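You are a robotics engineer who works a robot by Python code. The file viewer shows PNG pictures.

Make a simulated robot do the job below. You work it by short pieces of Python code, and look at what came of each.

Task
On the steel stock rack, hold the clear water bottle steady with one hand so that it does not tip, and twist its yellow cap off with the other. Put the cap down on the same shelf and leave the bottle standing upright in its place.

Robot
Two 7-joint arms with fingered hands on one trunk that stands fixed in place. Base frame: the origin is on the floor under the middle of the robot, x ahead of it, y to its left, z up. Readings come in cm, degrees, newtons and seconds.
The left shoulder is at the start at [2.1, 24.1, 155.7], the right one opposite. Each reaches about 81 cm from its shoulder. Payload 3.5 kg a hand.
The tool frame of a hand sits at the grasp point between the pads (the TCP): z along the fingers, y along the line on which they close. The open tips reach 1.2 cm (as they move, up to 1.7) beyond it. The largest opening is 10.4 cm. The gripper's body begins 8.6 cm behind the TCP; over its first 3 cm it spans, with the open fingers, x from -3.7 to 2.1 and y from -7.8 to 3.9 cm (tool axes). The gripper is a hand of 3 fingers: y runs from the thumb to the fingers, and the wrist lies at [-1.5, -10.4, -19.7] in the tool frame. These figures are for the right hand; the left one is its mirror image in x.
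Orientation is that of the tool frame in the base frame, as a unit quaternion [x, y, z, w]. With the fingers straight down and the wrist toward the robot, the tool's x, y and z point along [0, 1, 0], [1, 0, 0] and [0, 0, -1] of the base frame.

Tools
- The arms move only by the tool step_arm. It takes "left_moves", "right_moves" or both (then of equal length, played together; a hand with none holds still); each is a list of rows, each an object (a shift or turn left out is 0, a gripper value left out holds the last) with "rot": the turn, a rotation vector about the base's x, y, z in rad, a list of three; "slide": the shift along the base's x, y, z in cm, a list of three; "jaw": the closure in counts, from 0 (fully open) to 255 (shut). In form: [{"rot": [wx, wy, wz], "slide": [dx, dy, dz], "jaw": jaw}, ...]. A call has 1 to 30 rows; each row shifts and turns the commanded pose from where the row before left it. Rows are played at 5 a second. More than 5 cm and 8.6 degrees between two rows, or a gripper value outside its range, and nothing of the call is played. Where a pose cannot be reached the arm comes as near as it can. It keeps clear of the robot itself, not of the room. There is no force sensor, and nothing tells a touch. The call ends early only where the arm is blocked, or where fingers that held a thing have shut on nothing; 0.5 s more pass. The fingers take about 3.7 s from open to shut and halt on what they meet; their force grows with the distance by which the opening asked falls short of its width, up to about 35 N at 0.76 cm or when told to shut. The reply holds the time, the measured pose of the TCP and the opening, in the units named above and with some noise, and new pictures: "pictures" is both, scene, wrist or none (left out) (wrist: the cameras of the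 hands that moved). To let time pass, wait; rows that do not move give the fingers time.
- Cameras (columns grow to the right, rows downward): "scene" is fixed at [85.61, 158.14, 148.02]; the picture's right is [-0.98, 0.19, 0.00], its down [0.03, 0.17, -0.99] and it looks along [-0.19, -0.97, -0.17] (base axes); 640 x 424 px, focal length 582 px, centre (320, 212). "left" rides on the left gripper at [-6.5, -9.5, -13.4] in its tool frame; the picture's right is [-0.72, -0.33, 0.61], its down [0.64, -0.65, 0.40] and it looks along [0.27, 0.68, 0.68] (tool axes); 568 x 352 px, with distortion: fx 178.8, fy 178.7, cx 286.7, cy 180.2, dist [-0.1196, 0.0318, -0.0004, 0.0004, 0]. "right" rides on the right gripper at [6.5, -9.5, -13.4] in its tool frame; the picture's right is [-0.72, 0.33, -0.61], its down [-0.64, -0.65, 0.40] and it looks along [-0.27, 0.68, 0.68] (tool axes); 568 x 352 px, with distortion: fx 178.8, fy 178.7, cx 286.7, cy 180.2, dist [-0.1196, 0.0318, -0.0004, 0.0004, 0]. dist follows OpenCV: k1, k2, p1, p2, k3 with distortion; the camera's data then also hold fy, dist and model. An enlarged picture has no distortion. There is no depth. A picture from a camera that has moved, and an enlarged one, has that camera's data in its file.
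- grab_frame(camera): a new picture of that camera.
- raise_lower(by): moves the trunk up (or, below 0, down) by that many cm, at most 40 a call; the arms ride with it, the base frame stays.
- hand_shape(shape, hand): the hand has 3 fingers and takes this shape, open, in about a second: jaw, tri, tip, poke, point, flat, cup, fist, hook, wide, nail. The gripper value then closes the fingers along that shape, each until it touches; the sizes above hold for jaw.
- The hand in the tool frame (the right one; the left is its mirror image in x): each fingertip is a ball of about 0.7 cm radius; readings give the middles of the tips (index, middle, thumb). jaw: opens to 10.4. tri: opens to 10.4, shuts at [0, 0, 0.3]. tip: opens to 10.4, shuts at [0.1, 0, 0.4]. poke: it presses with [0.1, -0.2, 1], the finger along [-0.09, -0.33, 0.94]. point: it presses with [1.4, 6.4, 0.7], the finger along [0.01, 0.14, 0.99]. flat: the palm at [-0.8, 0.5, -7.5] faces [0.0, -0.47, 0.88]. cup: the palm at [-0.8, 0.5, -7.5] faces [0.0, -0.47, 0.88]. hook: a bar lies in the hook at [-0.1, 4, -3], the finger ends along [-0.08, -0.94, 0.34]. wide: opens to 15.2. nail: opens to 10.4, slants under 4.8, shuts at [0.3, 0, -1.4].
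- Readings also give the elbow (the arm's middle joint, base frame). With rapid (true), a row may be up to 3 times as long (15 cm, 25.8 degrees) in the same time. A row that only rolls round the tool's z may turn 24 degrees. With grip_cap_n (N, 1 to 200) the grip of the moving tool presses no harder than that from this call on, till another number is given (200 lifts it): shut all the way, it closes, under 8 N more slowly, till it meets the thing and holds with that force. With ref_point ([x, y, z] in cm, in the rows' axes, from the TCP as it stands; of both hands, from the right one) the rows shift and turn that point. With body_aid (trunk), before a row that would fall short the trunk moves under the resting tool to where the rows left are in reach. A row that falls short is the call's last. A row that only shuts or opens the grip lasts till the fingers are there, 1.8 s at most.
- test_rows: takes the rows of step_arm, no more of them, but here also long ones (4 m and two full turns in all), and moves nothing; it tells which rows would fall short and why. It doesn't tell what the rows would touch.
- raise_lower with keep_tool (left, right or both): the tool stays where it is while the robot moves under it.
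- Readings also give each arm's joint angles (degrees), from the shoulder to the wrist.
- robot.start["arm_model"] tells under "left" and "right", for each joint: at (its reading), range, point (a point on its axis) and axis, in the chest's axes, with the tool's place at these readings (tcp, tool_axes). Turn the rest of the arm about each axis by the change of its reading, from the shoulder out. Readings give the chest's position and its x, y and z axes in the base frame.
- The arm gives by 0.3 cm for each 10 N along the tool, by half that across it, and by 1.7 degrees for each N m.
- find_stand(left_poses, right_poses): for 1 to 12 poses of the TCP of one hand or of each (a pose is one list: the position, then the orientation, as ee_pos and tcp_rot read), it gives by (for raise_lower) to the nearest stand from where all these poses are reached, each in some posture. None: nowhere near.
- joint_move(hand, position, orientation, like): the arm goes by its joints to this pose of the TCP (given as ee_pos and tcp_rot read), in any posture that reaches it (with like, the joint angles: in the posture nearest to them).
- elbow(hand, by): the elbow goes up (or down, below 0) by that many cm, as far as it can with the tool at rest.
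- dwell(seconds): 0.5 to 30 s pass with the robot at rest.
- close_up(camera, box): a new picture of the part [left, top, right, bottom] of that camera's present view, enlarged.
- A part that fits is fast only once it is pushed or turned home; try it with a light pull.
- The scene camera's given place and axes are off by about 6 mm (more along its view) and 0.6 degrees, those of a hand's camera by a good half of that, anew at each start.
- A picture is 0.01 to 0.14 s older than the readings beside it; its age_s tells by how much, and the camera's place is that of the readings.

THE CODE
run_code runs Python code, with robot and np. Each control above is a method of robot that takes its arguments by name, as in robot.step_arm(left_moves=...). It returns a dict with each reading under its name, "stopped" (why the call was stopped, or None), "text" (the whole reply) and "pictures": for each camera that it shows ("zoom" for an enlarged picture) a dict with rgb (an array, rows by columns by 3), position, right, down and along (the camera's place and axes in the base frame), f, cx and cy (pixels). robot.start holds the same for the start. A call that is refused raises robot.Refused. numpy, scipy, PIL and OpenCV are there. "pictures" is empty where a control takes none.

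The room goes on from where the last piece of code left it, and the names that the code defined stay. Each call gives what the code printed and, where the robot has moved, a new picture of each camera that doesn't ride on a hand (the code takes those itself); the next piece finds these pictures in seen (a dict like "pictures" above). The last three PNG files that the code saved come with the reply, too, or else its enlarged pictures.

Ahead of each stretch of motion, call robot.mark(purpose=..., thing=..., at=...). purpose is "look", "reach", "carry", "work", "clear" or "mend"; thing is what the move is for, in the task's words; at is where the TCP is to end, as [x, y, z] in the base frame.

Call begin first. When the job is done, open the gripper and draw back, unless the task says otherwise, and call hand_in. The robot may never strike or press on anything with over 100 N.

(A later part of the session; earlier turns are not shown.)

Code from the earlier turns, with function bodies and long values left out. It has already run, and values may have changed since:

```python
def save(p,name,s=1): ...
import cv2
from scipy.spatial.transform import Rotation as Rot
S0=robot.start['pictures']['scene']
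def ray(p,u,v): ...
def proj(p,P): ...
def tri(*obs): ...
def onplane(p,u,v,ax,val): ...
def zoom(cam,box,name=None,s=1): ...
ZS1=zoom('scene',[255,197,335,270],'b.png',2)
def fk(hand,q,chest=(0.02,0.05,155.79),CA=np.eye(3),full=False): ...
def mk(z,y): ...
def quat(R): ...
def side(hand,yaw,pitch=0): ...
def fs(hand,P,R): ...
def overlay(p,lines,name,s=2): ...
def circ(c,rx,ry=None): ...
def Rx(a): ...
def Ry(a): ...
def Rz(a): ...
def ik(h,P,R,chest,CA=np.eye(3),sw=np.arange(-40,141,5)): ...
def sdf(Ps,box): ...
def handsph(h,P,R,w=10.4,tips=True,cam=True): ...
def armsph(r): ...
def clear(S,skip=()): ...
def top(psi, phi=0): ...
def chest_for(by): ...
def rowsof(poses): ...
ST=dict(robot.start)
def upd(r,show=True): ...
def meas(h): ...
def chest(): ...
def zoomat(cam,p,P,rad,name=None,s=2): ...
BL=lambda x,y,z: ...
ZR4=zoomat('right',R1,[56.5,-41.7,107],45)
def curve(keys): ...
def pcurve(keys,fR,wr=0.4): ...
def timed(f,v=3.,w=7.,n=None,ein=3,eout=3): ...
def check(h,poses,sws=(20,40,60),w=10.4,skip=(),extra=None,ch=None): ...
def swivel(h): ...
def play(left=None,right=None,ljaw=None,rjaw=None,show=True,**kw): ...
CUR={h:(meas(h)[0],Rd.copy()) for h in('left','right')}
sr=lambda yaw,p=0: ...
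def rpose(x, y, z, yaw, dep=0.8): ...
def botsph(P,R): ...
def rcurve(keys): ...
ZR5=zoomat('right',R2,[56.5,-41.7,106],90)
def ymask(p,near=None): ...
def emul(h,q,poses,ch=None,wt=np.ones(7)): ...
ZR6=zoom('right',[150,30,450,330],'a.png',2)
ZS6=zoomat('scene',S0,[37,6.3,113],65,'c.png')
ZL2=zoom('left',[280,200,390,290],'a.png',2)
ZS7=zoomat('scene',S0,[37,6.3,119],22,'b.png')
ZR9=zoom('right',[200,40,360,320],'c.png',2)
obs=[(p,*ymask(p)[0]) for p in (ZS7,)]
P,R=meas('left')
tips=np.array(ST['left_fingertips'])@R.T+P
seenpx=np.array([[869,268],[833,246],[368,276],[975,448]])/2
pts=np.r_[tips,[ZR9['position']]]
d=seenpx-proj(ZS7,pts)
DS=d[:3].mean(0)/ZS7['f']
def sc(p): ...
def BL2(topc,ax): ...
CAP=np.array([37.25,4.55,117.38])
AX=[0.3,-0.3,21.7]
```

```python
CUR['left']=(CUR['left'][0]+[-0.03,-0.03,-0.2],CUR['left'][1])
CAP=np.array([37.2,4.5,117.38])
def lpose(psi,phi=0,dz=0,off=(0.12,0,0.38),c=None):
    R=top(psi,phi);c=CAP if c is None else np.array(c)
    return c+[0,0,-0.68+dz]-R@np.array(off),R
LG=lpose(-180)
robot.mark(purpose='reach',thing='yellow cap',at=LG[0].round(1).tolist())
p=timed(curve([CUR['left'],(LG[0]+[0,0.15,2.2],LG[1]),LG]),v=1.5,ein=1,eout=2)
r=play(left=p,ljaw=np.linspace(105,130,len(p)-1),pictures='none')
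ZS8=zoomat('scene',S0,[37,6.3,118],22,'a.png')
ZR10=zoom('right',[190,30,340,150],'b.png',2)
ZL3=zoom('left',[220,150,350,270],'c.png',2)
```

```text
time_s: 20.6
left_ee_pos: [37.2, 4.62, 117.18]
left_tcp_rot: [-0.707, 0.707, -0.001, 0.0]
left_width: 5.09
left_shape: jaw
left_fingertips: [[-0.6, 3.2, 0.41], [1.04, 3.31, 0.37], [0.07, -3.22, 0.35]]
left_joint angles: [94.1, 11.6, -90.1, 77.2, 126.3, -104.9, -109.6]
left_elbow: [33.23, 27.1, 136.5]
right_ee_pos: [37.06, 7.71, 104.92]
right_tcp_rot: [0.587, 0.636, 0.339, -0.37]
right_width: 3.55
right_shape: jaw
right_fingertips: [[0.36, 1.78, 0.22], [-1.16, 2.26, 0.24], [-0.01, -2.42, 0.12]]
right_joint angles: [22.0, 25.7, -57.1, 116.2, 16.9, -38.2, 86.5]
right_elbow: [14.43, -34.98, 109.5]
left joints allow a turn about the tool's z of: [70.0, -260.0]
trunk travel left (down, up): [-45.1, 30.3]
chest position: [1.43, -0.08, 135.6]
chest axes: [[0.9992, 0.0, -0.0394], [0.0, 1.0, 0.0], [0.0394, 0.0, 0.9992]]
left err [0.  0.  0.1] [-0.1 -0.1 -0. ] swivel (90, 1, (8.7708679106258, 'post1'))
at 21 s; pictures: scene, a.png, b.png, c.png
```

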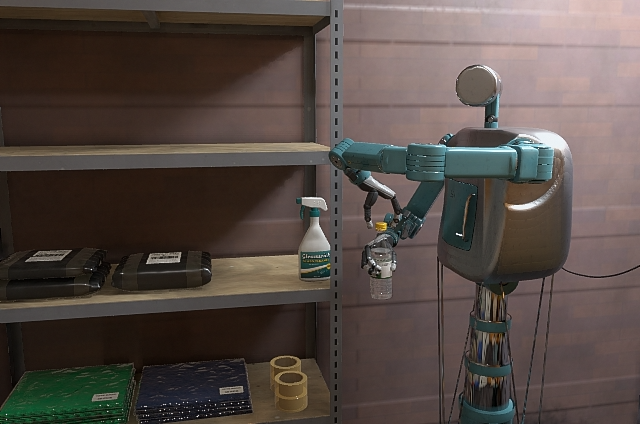

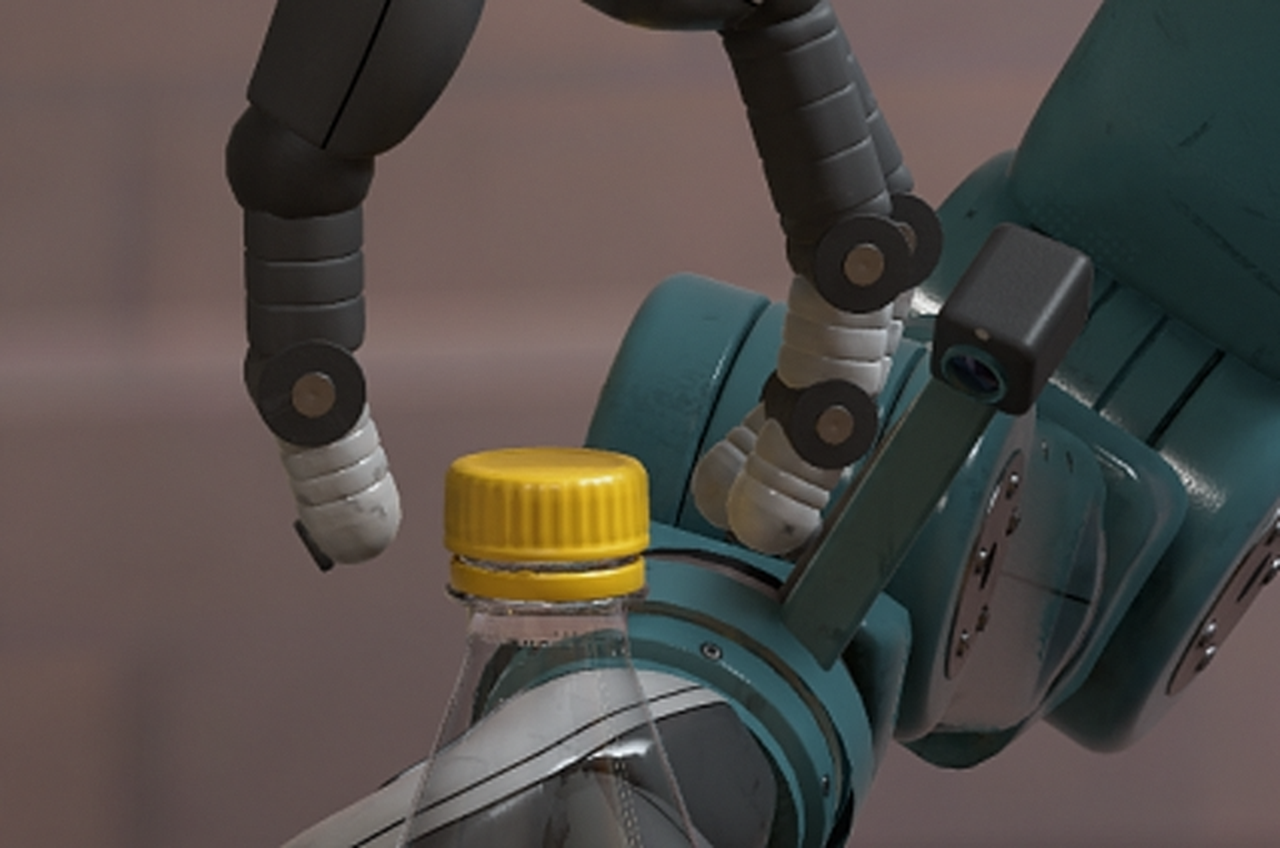

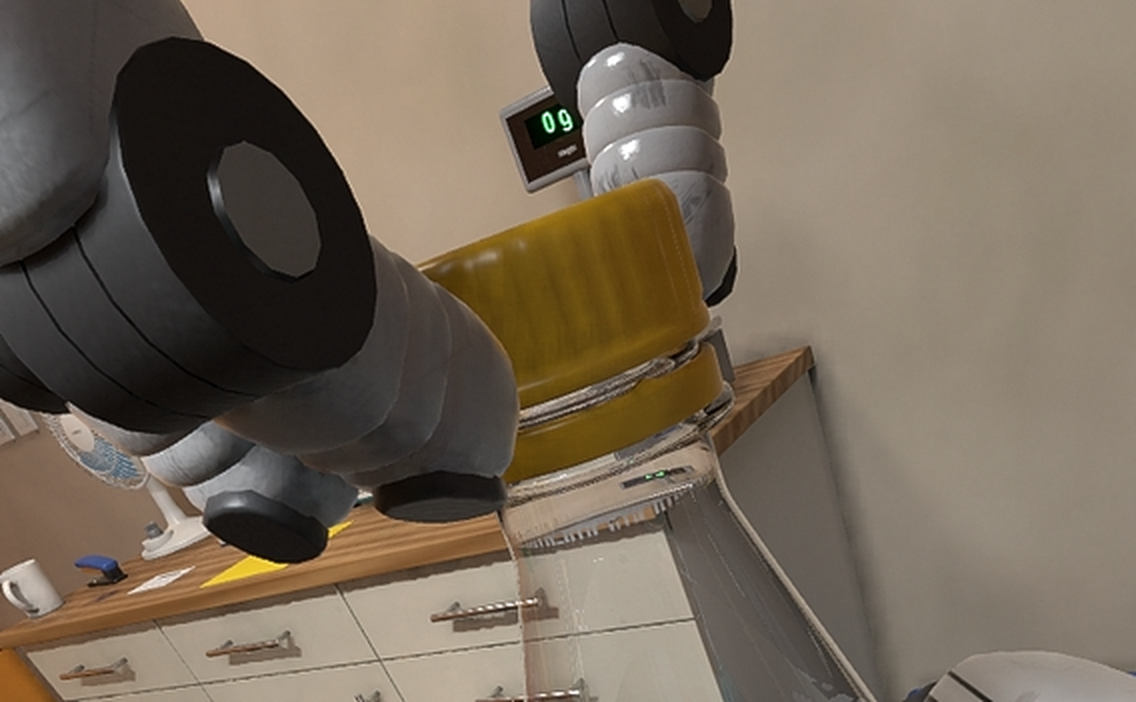

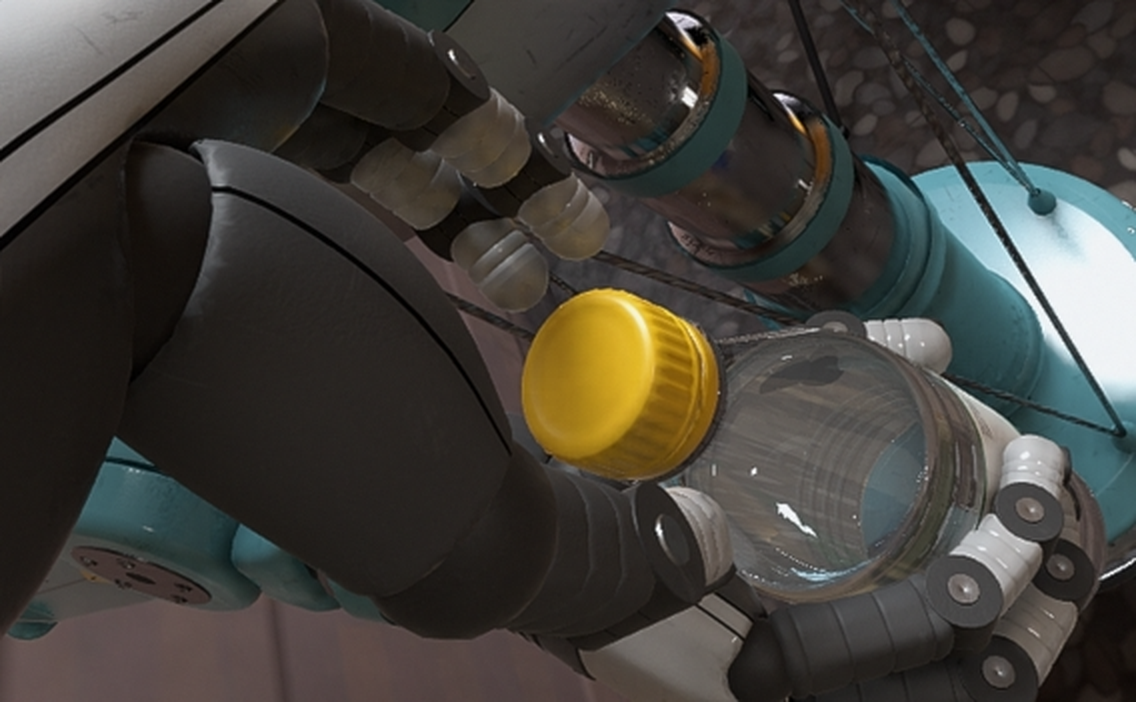

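```python
r=play(left=[LG]*3,ljaw=255,pictures='none')
def views():
    global VS,VR,VL
    VS=zoomat('scene',S0,[37,6.3,118],22,'a.png')
    VR=zoom('right',[190,30,340,150],'b.png',2)
    VL=zoom('left',[220,150,350,270],'c.png',2)
views()
def twist(p0,p1,phi=0,dz0=0,dz1=0,**k):
    return lambda t:lpose(p0+(p1-p0)*t,phi,dz0+(dz1-dz0)*t,**k)
print(robot.test_rows(left_moves=rowsof(timed(twist(-180,100,0,0,.15),n=30,ein=0,eout=0)))['text'])
```

```text
time_s: 22.9
left_ee_pos: [37.19, 4.64, 117.18]
left_tcp_rot: [0.708, -0.706, 0.001, 0.001]
left_width: 2.11
left_shape: jaw
left_fingertips: [[-0.7, 1.81, 0.37], [1.17, 1.72, 0.26], [-0.14, -1.92, 0.26]]
left_joint angles: [94.1, 11.7, -90.1, 77.3, 126.3, -104.8, -109.4]
left_elbow: [33.31, 27.44, 136.44]
right_ee_pos: [37.06, 7.72, 104.97]
right_tcp_rot: [0.585, 0.638, 0.337, -0.369]
right_width: 3.55
right_shape: jaw
right_fingertips: [[0.63, 1.79, 0.17], [-1.11, 2.33, 0.24], [-0.15, -2.31, 0.12]]
right_joint angles: [22.4, 26.0, -57.3, 116.2, 17.3, -38.0, 86.1]
right_elbow: [14.38, -35.19, 109.25]
left joints allow a turn about the tool's z of: [70.0, -260.0]
trunk travel left (down, up): [-45.1, 30.3]
chest position: [1.42, -0.09, 135.6]
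chest axes: [[0.9992, 0.0, -0.0394], [0.0, 1.0, 0.0], [0.0394, 0.0, 0.9992]]
left err [-0.01  0.02  0.1 ] [-0.2 -0.   0.2] swivel (90, 1, (8.846800968960778, 'post1'))
every row is in reach
left fingertips at the last pose, as now bent (base frame): [[37.7, 6.4, 117.0], [36.0, 6.0, 117.1], [37.8, 2.7, 117.1]]
at 23 s; pictures: scene, a.png, b.png, c.png
```

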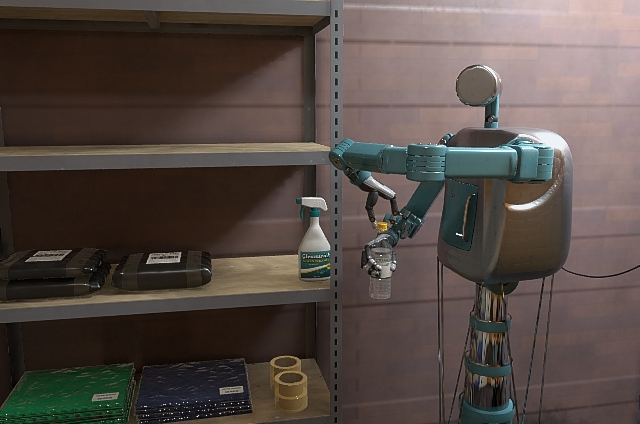

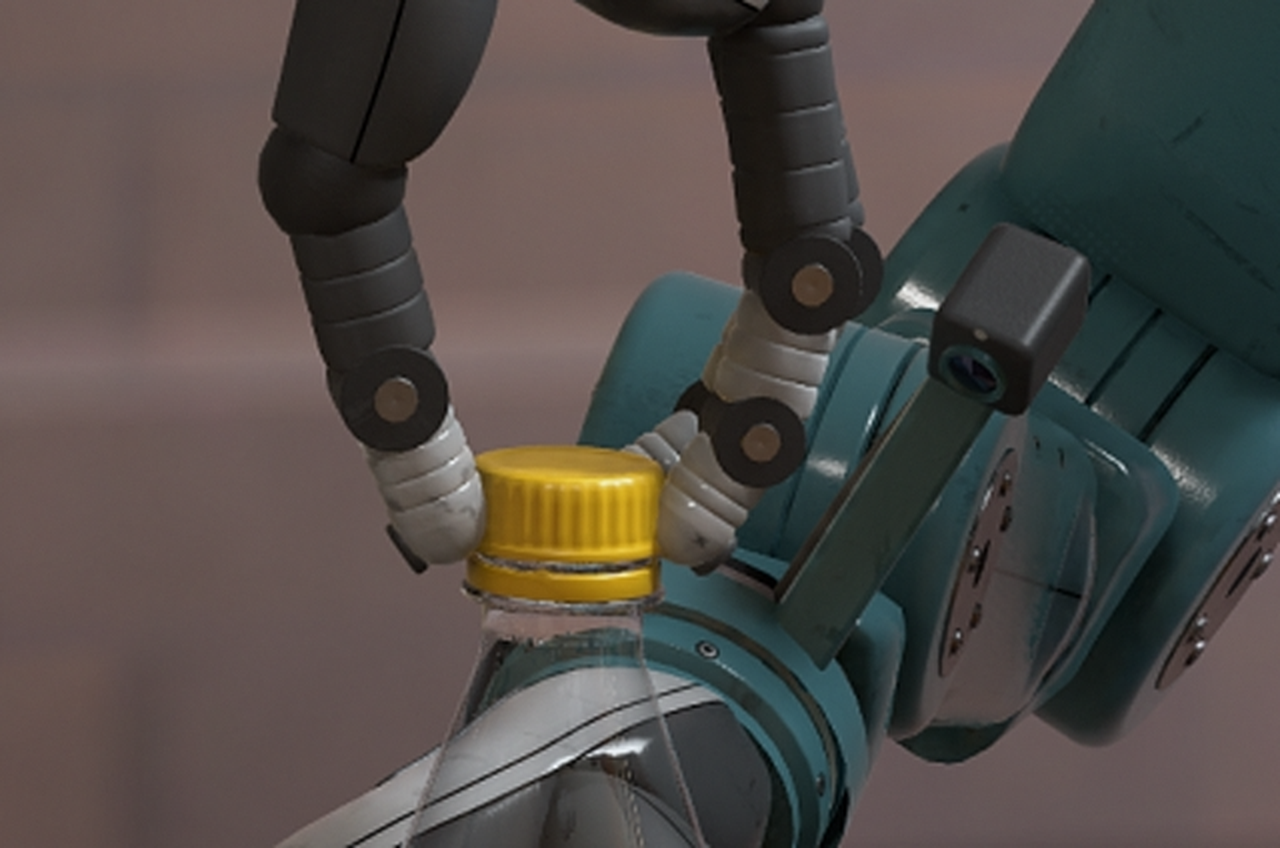

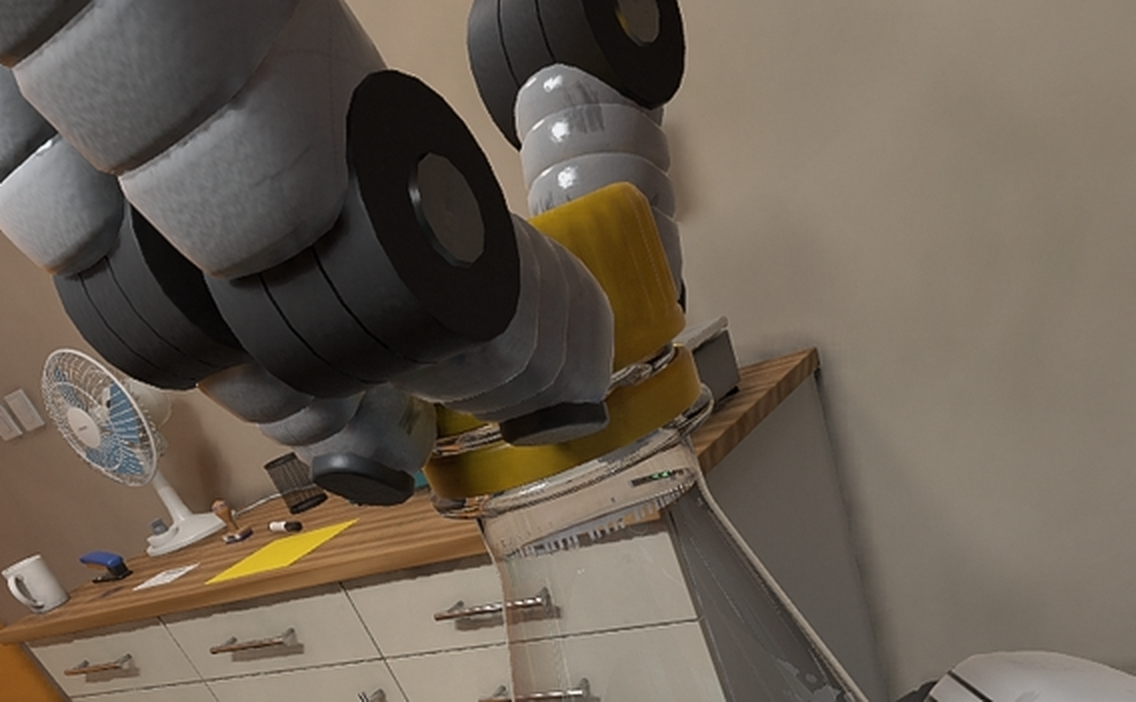

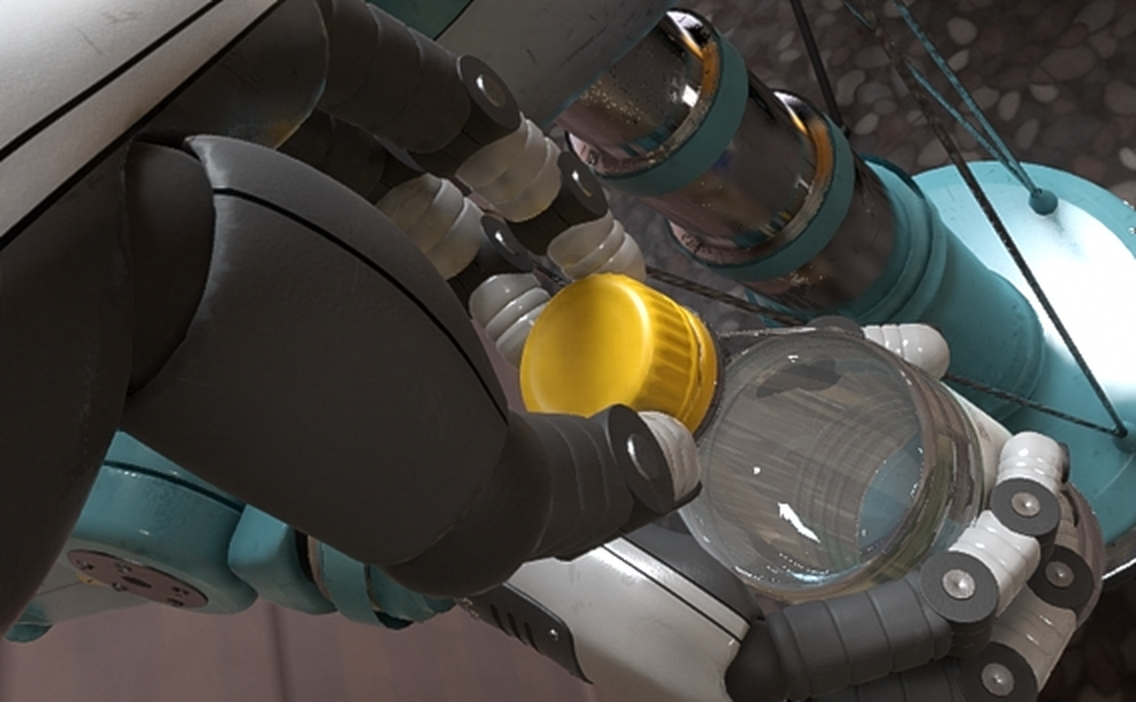

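```python
LB0=zoomat('scene',S0,[37,5,108],50);VL0=VL
robot.mark(purpose='work',thing='yellow cap',at=LG[0].round(1).tolist())
p=timed(twist(-180,-90,0,0,.04),w=7.5,ein=3,eout=1)
r=play(left=p,ljaw=255,pictures='none')
views();LB1=zoomat('scene',S0,[37,5,108],50)
def pair(a,b,name,crop=None,s=2):
    A,B=[np.asarray(x['rgb']).astype('uint8') for x in(a,b)]
    if crop: A=A[:,crop[0]:crop[1]];B=B[:,crop[0]:crop[1]]
    save(dict(rgb=np.hstack([A,B])),name,s)
pair(LB0,LB1,'a.png',(160,480))
```

```text
time_s: 26.0
left_ee_pos: [37.04, 4.43, 117.3]
left_tcp_rot: [0.999, -0.046, 0.0, -0.002]
left_width: 0.1
left_shape: jaw
left_fingertips: [[-0.59, 0.87, 0.47], [1.16, 0.62, 0.4], [-0.1, -0.37, 0.23]]
left_joint angles: [99.8, 38.1, -96.5, 111.7, 111.6, -52.5, -28.5]
left_elbow: [28.68, 40.18, 138.77]
right_ee_pos: [37.21, 7.81, 104.9]
right_tcp_rot: [0.585, 0.641, 0.334, -0.367]
right_width: 3.27
right_shape: jaw
right_fingertips: [[0.72, 1.61, 0.18], [-1.25, 1.49, -0.09], [0.03, -1.99, -0.03]]
right_joint angles: [22.6, 25.8, -57.6, 115.7, 17.4, -38.1, 85.9]
right_elbow: [14.53, -35.22, 109.74]
left joints allow a turn about the tool's z of: [160.0, -210.0]
trunk travel left (down, up): [-45.1, 30.3]
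chest position: [1.33, 0.13, 135.68]
chest axes: [[0.9993, 0.0, -0.0385], [0.0, 1.0, 0.0], [0.0385, 0.0, 0.9993]]
stopped in row 14 (left hand): the held thing left the tool; the commanded pose is now the measured one
STOPPED stopped in row 14 (left hand): the held thing left the tool; the commanded pose is now the measured one
left err [-0.04 -0.07  0.18] [ 0.2  0.  -5.3] swivel (95, 1, (21.418286790268287, 'post1'))
at 26 s; pictures: scene, b.png, c.png, a.png
```

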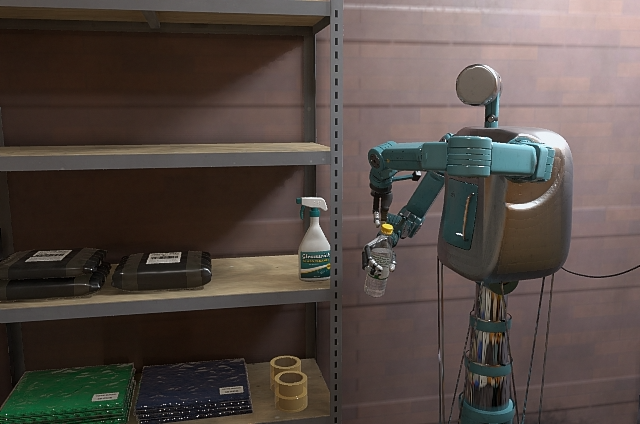

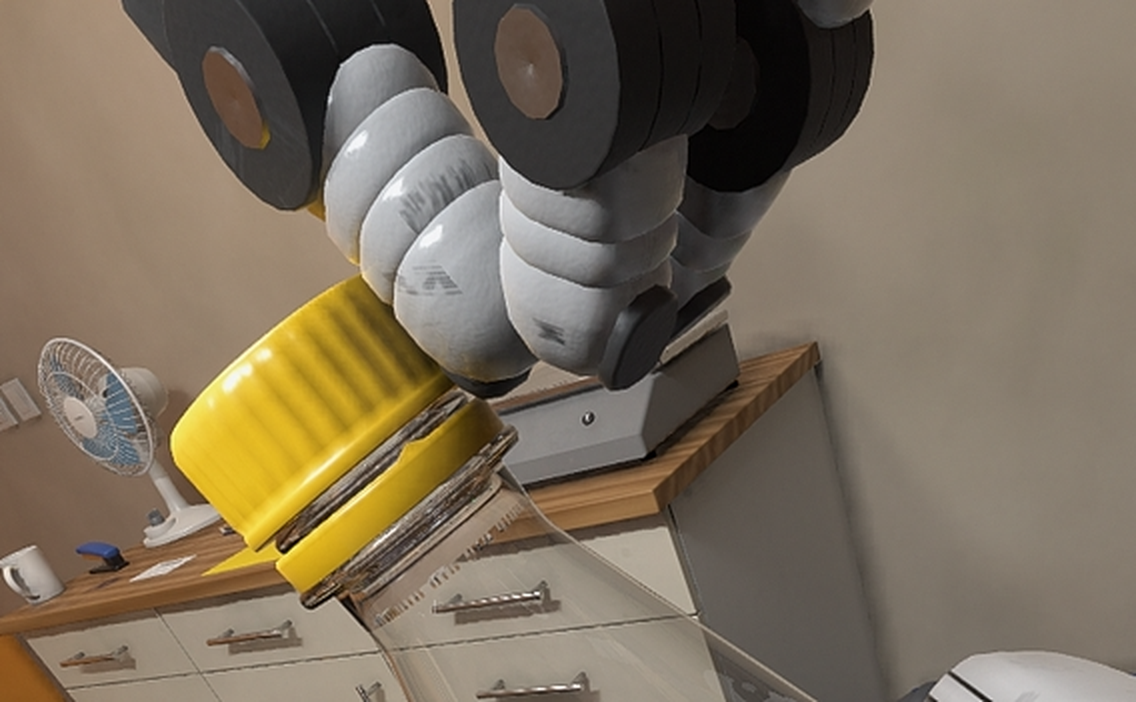

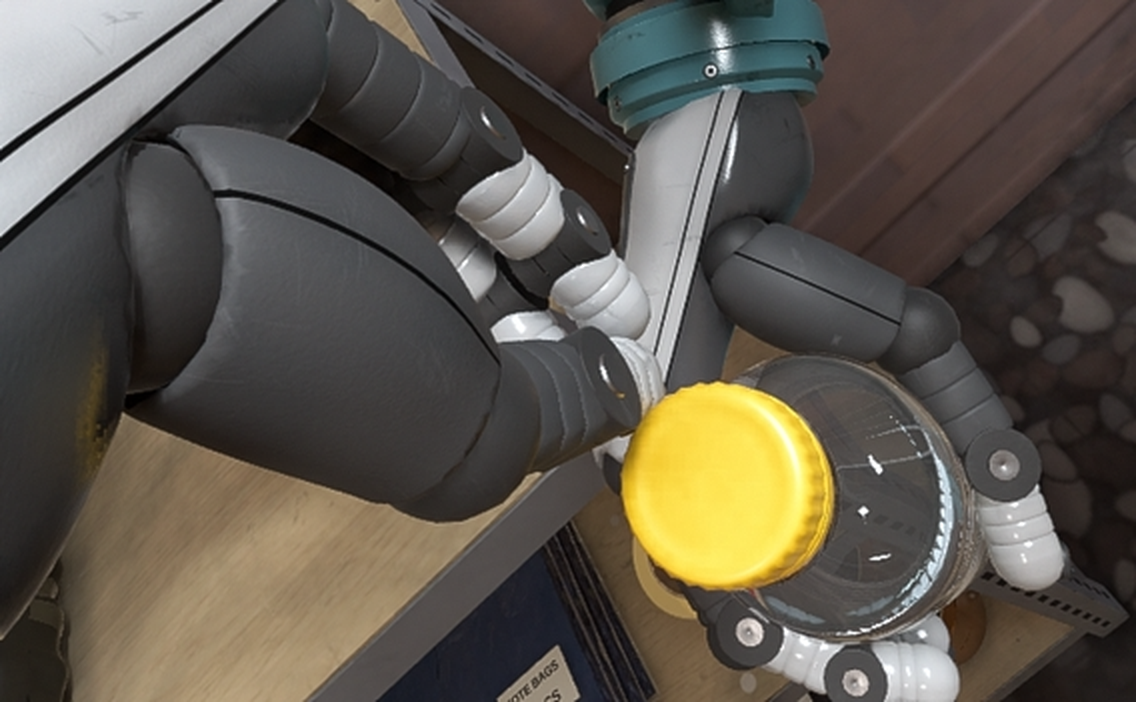

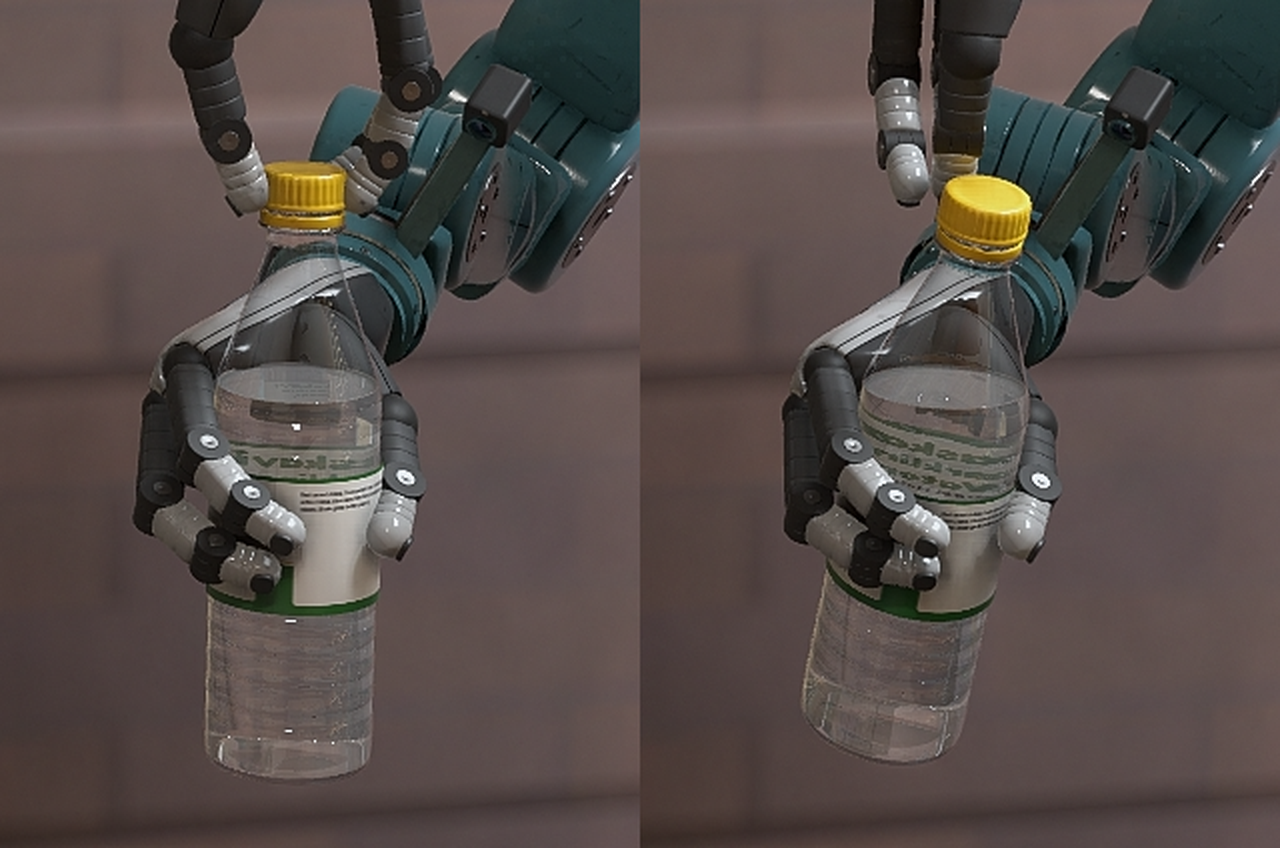

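```python
CUR['left']=meas('left')
VR1=VR;VL1=VL
ZR11=zoom('right',[170,40,360,320],'a.png',2)
ZR12=zoom('right',[195,60,275,135],'b.png',2)
ZL4=zoom('left',[250,180,390,300],'c.png',2)
print('cap top',tri((sc(LB1),(987-640)/2+160,195/2),(VL1,718/2,486/2)),tri((sc(LB1),(987-640)/2+160,195/2),(VR1,262/2,350/2)))
```

```text
cap top (array([ 36.42,   7.3 , 117.13]), [0.06, 0.06]) (array([ 36.57,   7.94, 117.23]), [0.0, 0.0])
at 26 s; pictures: a.png, b.png, c.png
```

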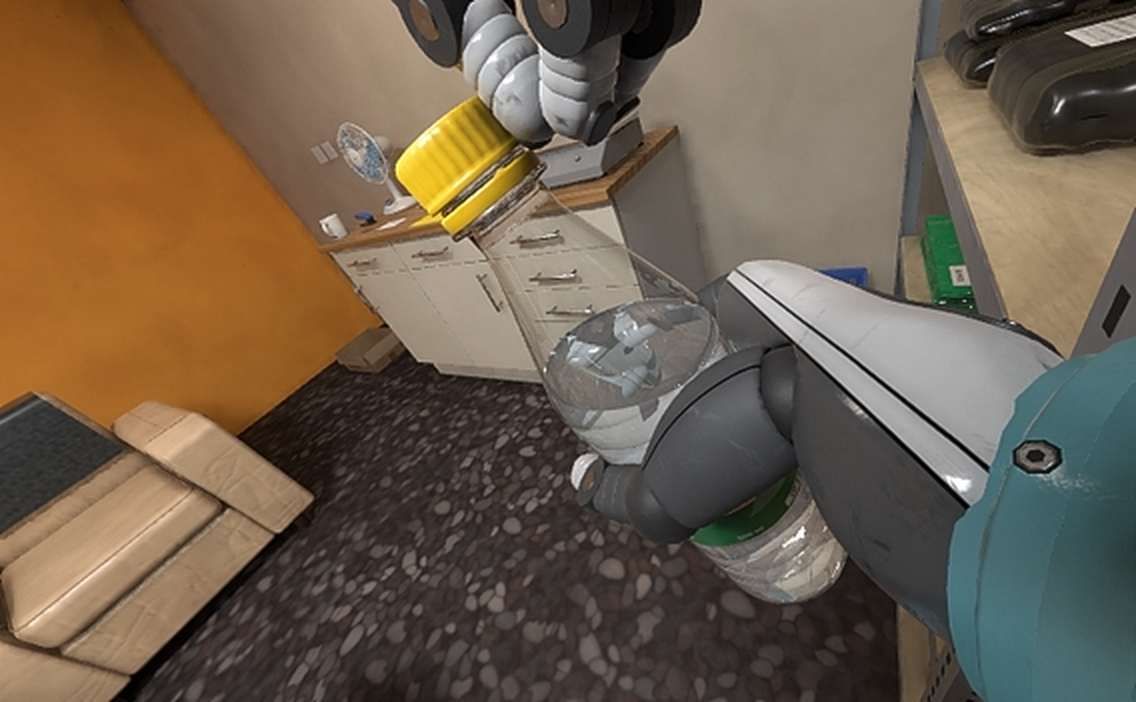

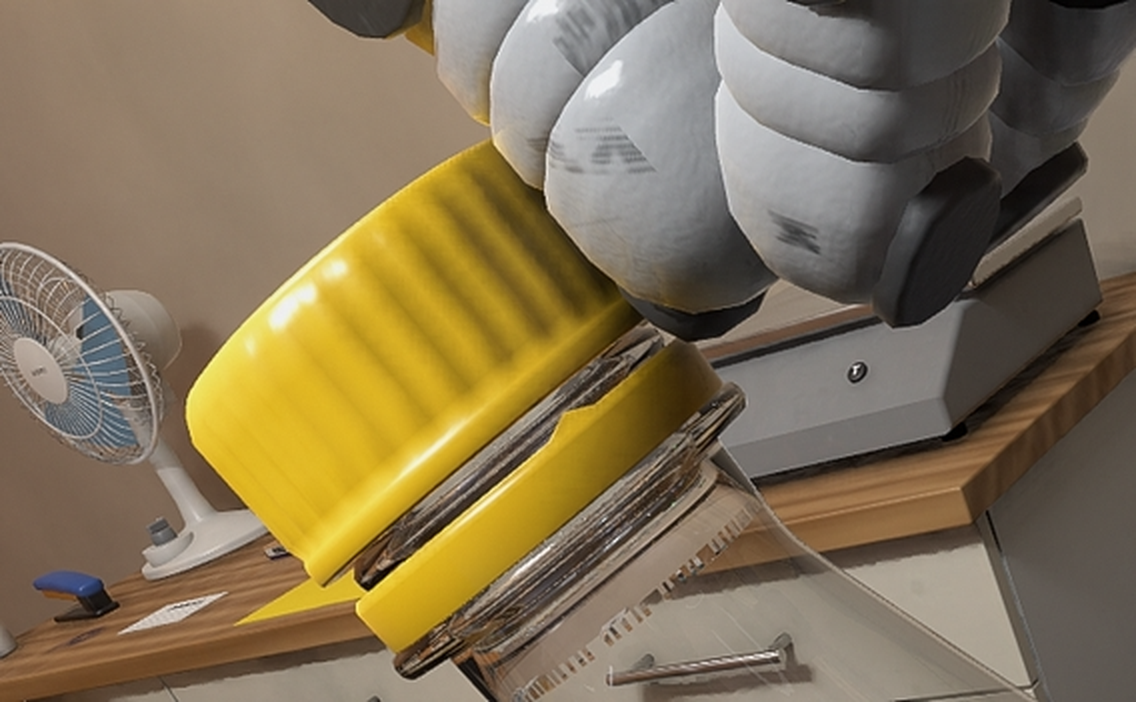

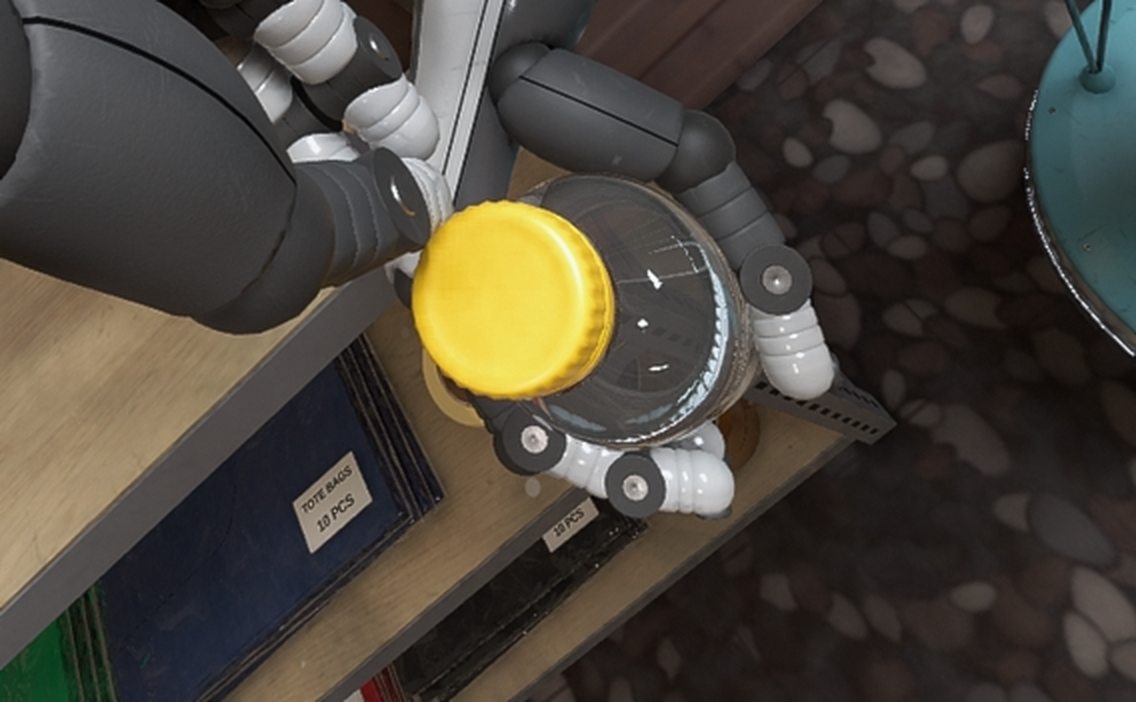

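```python
top1=np.array([36.45,7.5,117.15])
base1=tri((sc(LB1),(882-640)/2+160,722/2),(ZR11,787/2,548/2));print(base1)
print('water',tri((sc(LB1),(945-640)/2+160,387/2),(ZR11,632/2,355/2)),tri((sc(LB1),(945-640)/2+160,387/2),(ZL4,605/2,310/2)))
ax1=top1-base1[0];ax1/=np.linalg.norm(ax1);print(ax1,np.degrees(np.arccos(ax1[2])))
def rect(p,topc,ax,ppc=160):
    # front plane through the near side of the cap, square to the view
    ax=np.array(ax,float);ax/=np.linalg.norm(ax);n=p['position']-topc;n-=ax*(n@ax);n/=np.linalg.norm(n);t=np.cross(ax,n)
    hs=np.arange(0.4,-2.6,-1/ppc);ss=np.arange(-.9,.9,1/ppc)
    H,S=np.meshgrid(hs,ss,indexing='ij');Pw=topc+H[...,None]*ax+S[...,None]*t+np.sqrt(1.5**2-S**2)[...,None]*n
    uv=(proj(p,Pw.reshape(-1,3))-.5).reshape(*H.shape,2).astype('float32')
    return cv2.remap(np.asarray(p['rgb']).astype('uint8'),uv[...,0],uv[...,1],cv2.INTER_CUBIC)
save(dict(rgb=np.hstack([rect(ZR10,np.array([37.34,4.61,117.33]),[.3,-.3,21.7]),rect(ZR12,np.array([36.57,7.7,117.15]),ax1)])),'a.png',2)
overlay(sc(LB1),BL2(top1,ax1),'b.png');overlay(ZR11,BL2(top1,ax1),'c.png')
```

```text
(array([37.98,  1.45, 96.5 ]), [0.05, 0.05])
water (array([ 36.92,   5.03, 109.75]), [0.1, 0.1]) (array([ 37.13,   5.32, 109.9 ]), [0.02, 0.02])
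[-0.07092415  0.28045171  0.95724427] 16.814905244082333
at 26 s; pictures: a.png, b.png, c.png
```

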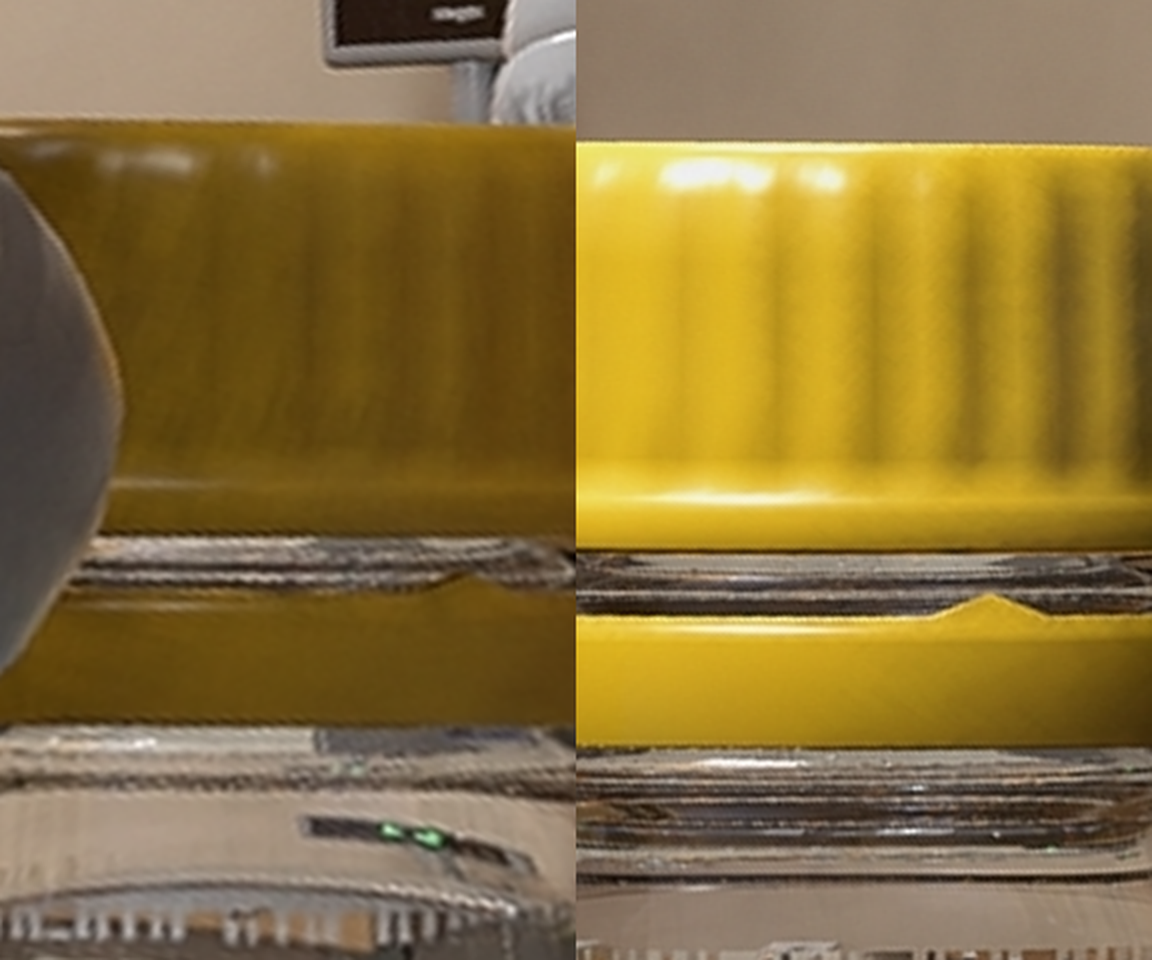

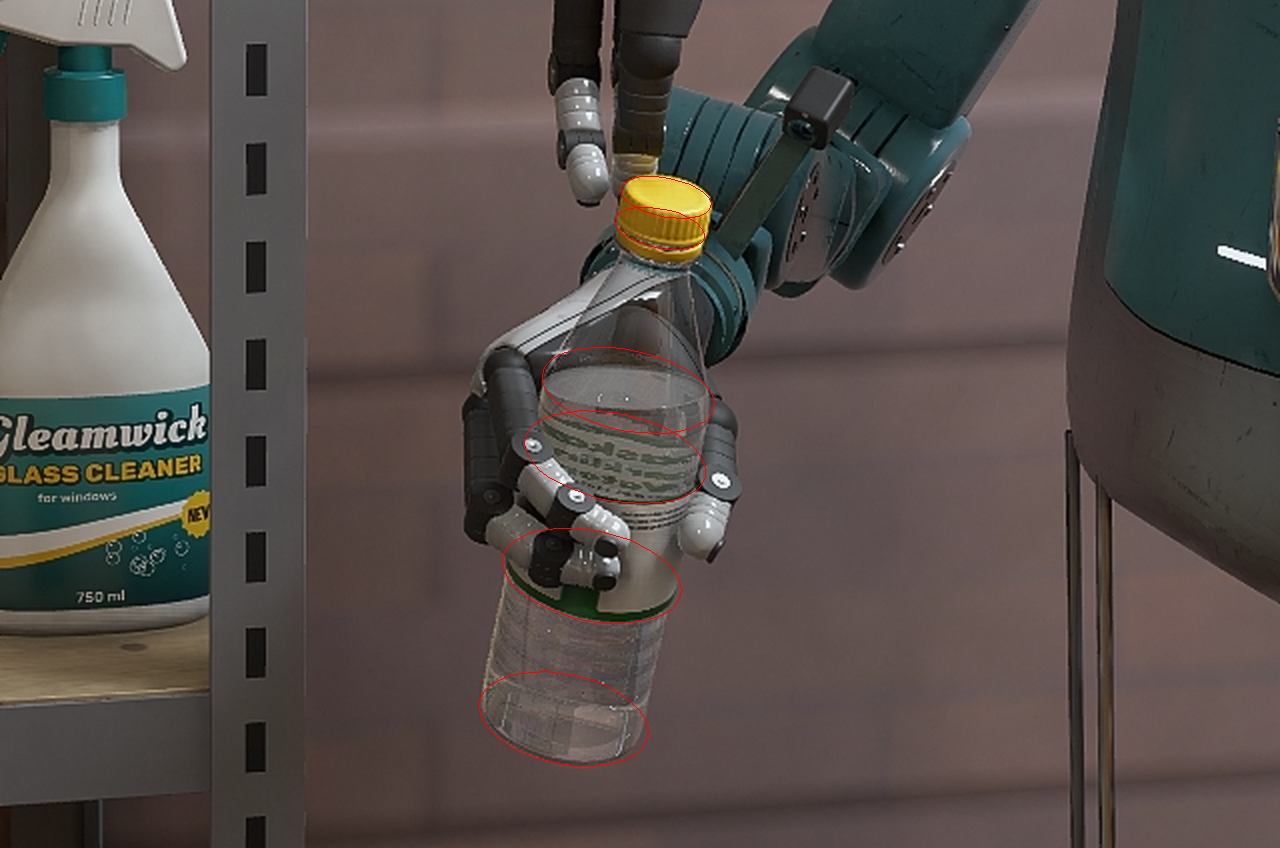

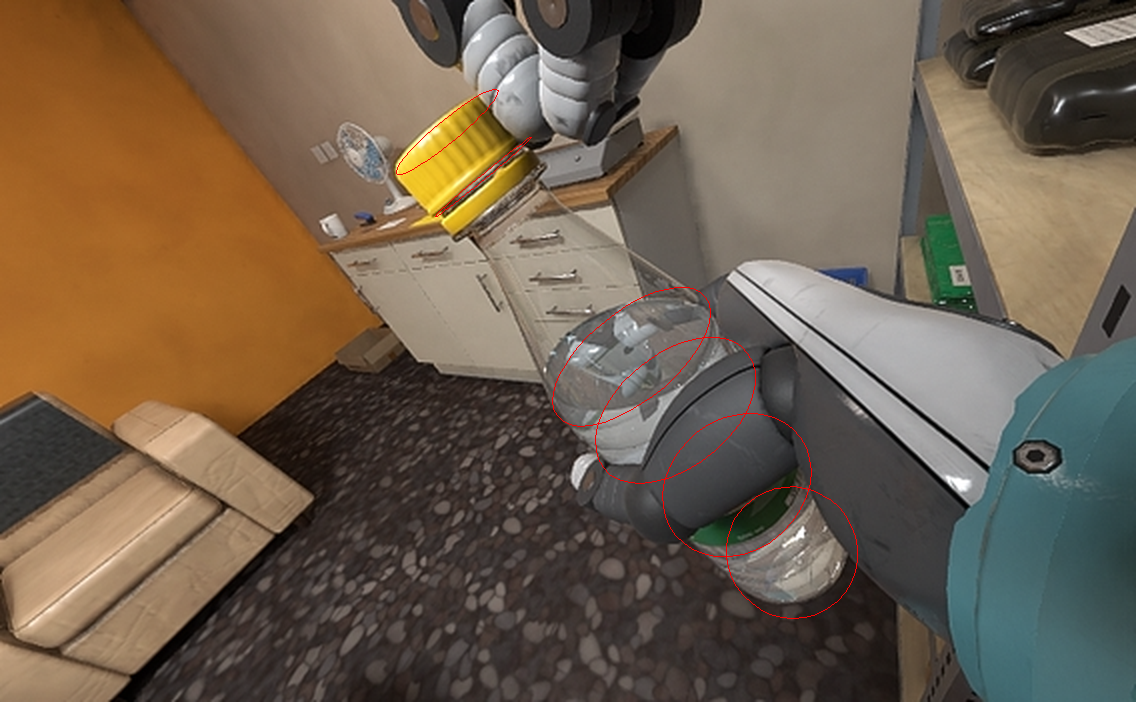

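```python
ax1=np.array([-0.073,0.285,0.956]);ax1/=np.linalg.norm(ax1)
def upright(ax):
    v=np.cross(ax,[0,0,1.]);return Rot.from_rotvec(v/np.linalg.norm(v)*np.arccos(ax[2]))
Q=upright(ax1);piv=top1-ax1*10.5;print(piv)
P0,R0_=CUR['right']
def fr(t):
    q=Rot.from_rotvec(Q.as_rotvec()*t).as_matrix();return piv+q@(P0-piv),q@R0_
prr=timed(fr,n=7,ein=1,eout=2);prr=[prr[0]]*3+prr
PL,RL=CUR['left']
pll=timed(curve([(PL,RL),(PL+[0.1,-0.3,2.8],top(-100))]),n=3,ein=1,eout=1);pll+=[pll[-1]]*7
print(robot.test_rows(left_moves=rowsof(pll),right_moves=rowsof(prr))['text'])
robot.mark(purpose='mend',thing='clear water bottle',at=prr[-1][0].round(1).tolist())
r=play(left=pll,right=prr,ljaw=[255,255,230,200,170,140,125,125,125,125],rjaw=255)
LB2=zoomat('scene',S0,[37,5,108],50,'a.png');ZS9=zoomat('scene',S0,[37,6.3,118],22)
ZR13=zoom('right',[170,40,360,320],'b.png',2);ZR14=zoom('right',[195,60,275,135])
ZL5=zoom('left',[250,180,390,300],'c.png',2)
```

```text
[ 37.21631228   4.50823289 107.11445841]
every row is in reach
left fingertips at the last pose, as now bent (base frame): [[36.4, 3.4, 119.7], [38.1, 3.4, 119.7], [37.1, 4.6, 119.9]]
right fingertips at the last pose, as now bent (base frame): [[38.5, 8.8, 106.4], [38.4, 8.0, 104.7], [35.0, 8.0, 106.0]]
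time_s: 28.5
left_ee_pos: [37.29, 4.17, 120.12]
left_tcp_rot: [0.996, -0.09, -0.001, -0.001]
left_width: 5.2
left_shape: jaw
left_fingertips: [[-0.64, 3.36, 0.39], [1.16, 3.24, 0.4], [0.05, -3.5, 0.28]]
left_joint angles: [100.7, 36.5, -92.5, 108.4, 116.9, -58.4, -34.1]
left_elbow: [29.09, 39.69, 139.3]
right_ee_pos: [37.09, 8.27, 105.85]
right_tcp_rot: [0.539, 0.572, 0.399, -0.472]
right_width: 3.23
right_shape: jaw
right_fingertips: [[0.51, 1.48, 0.19], [-1.12, 1.52, 0.0], [0.13, -2.09, -0.04]]
right_joint angles: [19.9, 26.9, -57.2, 109.4, 26.2, -18.2, 87.3]
right_elbow: [13.25, -35.41, 109.6]
left joints allow a turn about the tool's z of: [150.0, -220.0]
right joints allow a turn about the tool's z of: [150.0, -330.0]
trunk travel left (down, up): [-45.1, 30.3]
chest position: [1.37, 0.13, 135.68]
chest axes: [[0.9992, 0.0, -0.0388], [0.0, 1.0, 0.0], [0.0388, 0.0, 0.9992]]
left err [0.15 0.04 0.02] [ 0.1  0.1 -0.3] swivel (92, 1, (20.62096869188001, 'post1'))
right err [ 0.26  0.14 -0.27] [-0.6  0.2  0.4] swivel (60, 1, (10.751240897285822, 'post1'))
at 29 s; pictures: scene, a.png, b.png, c.png
```

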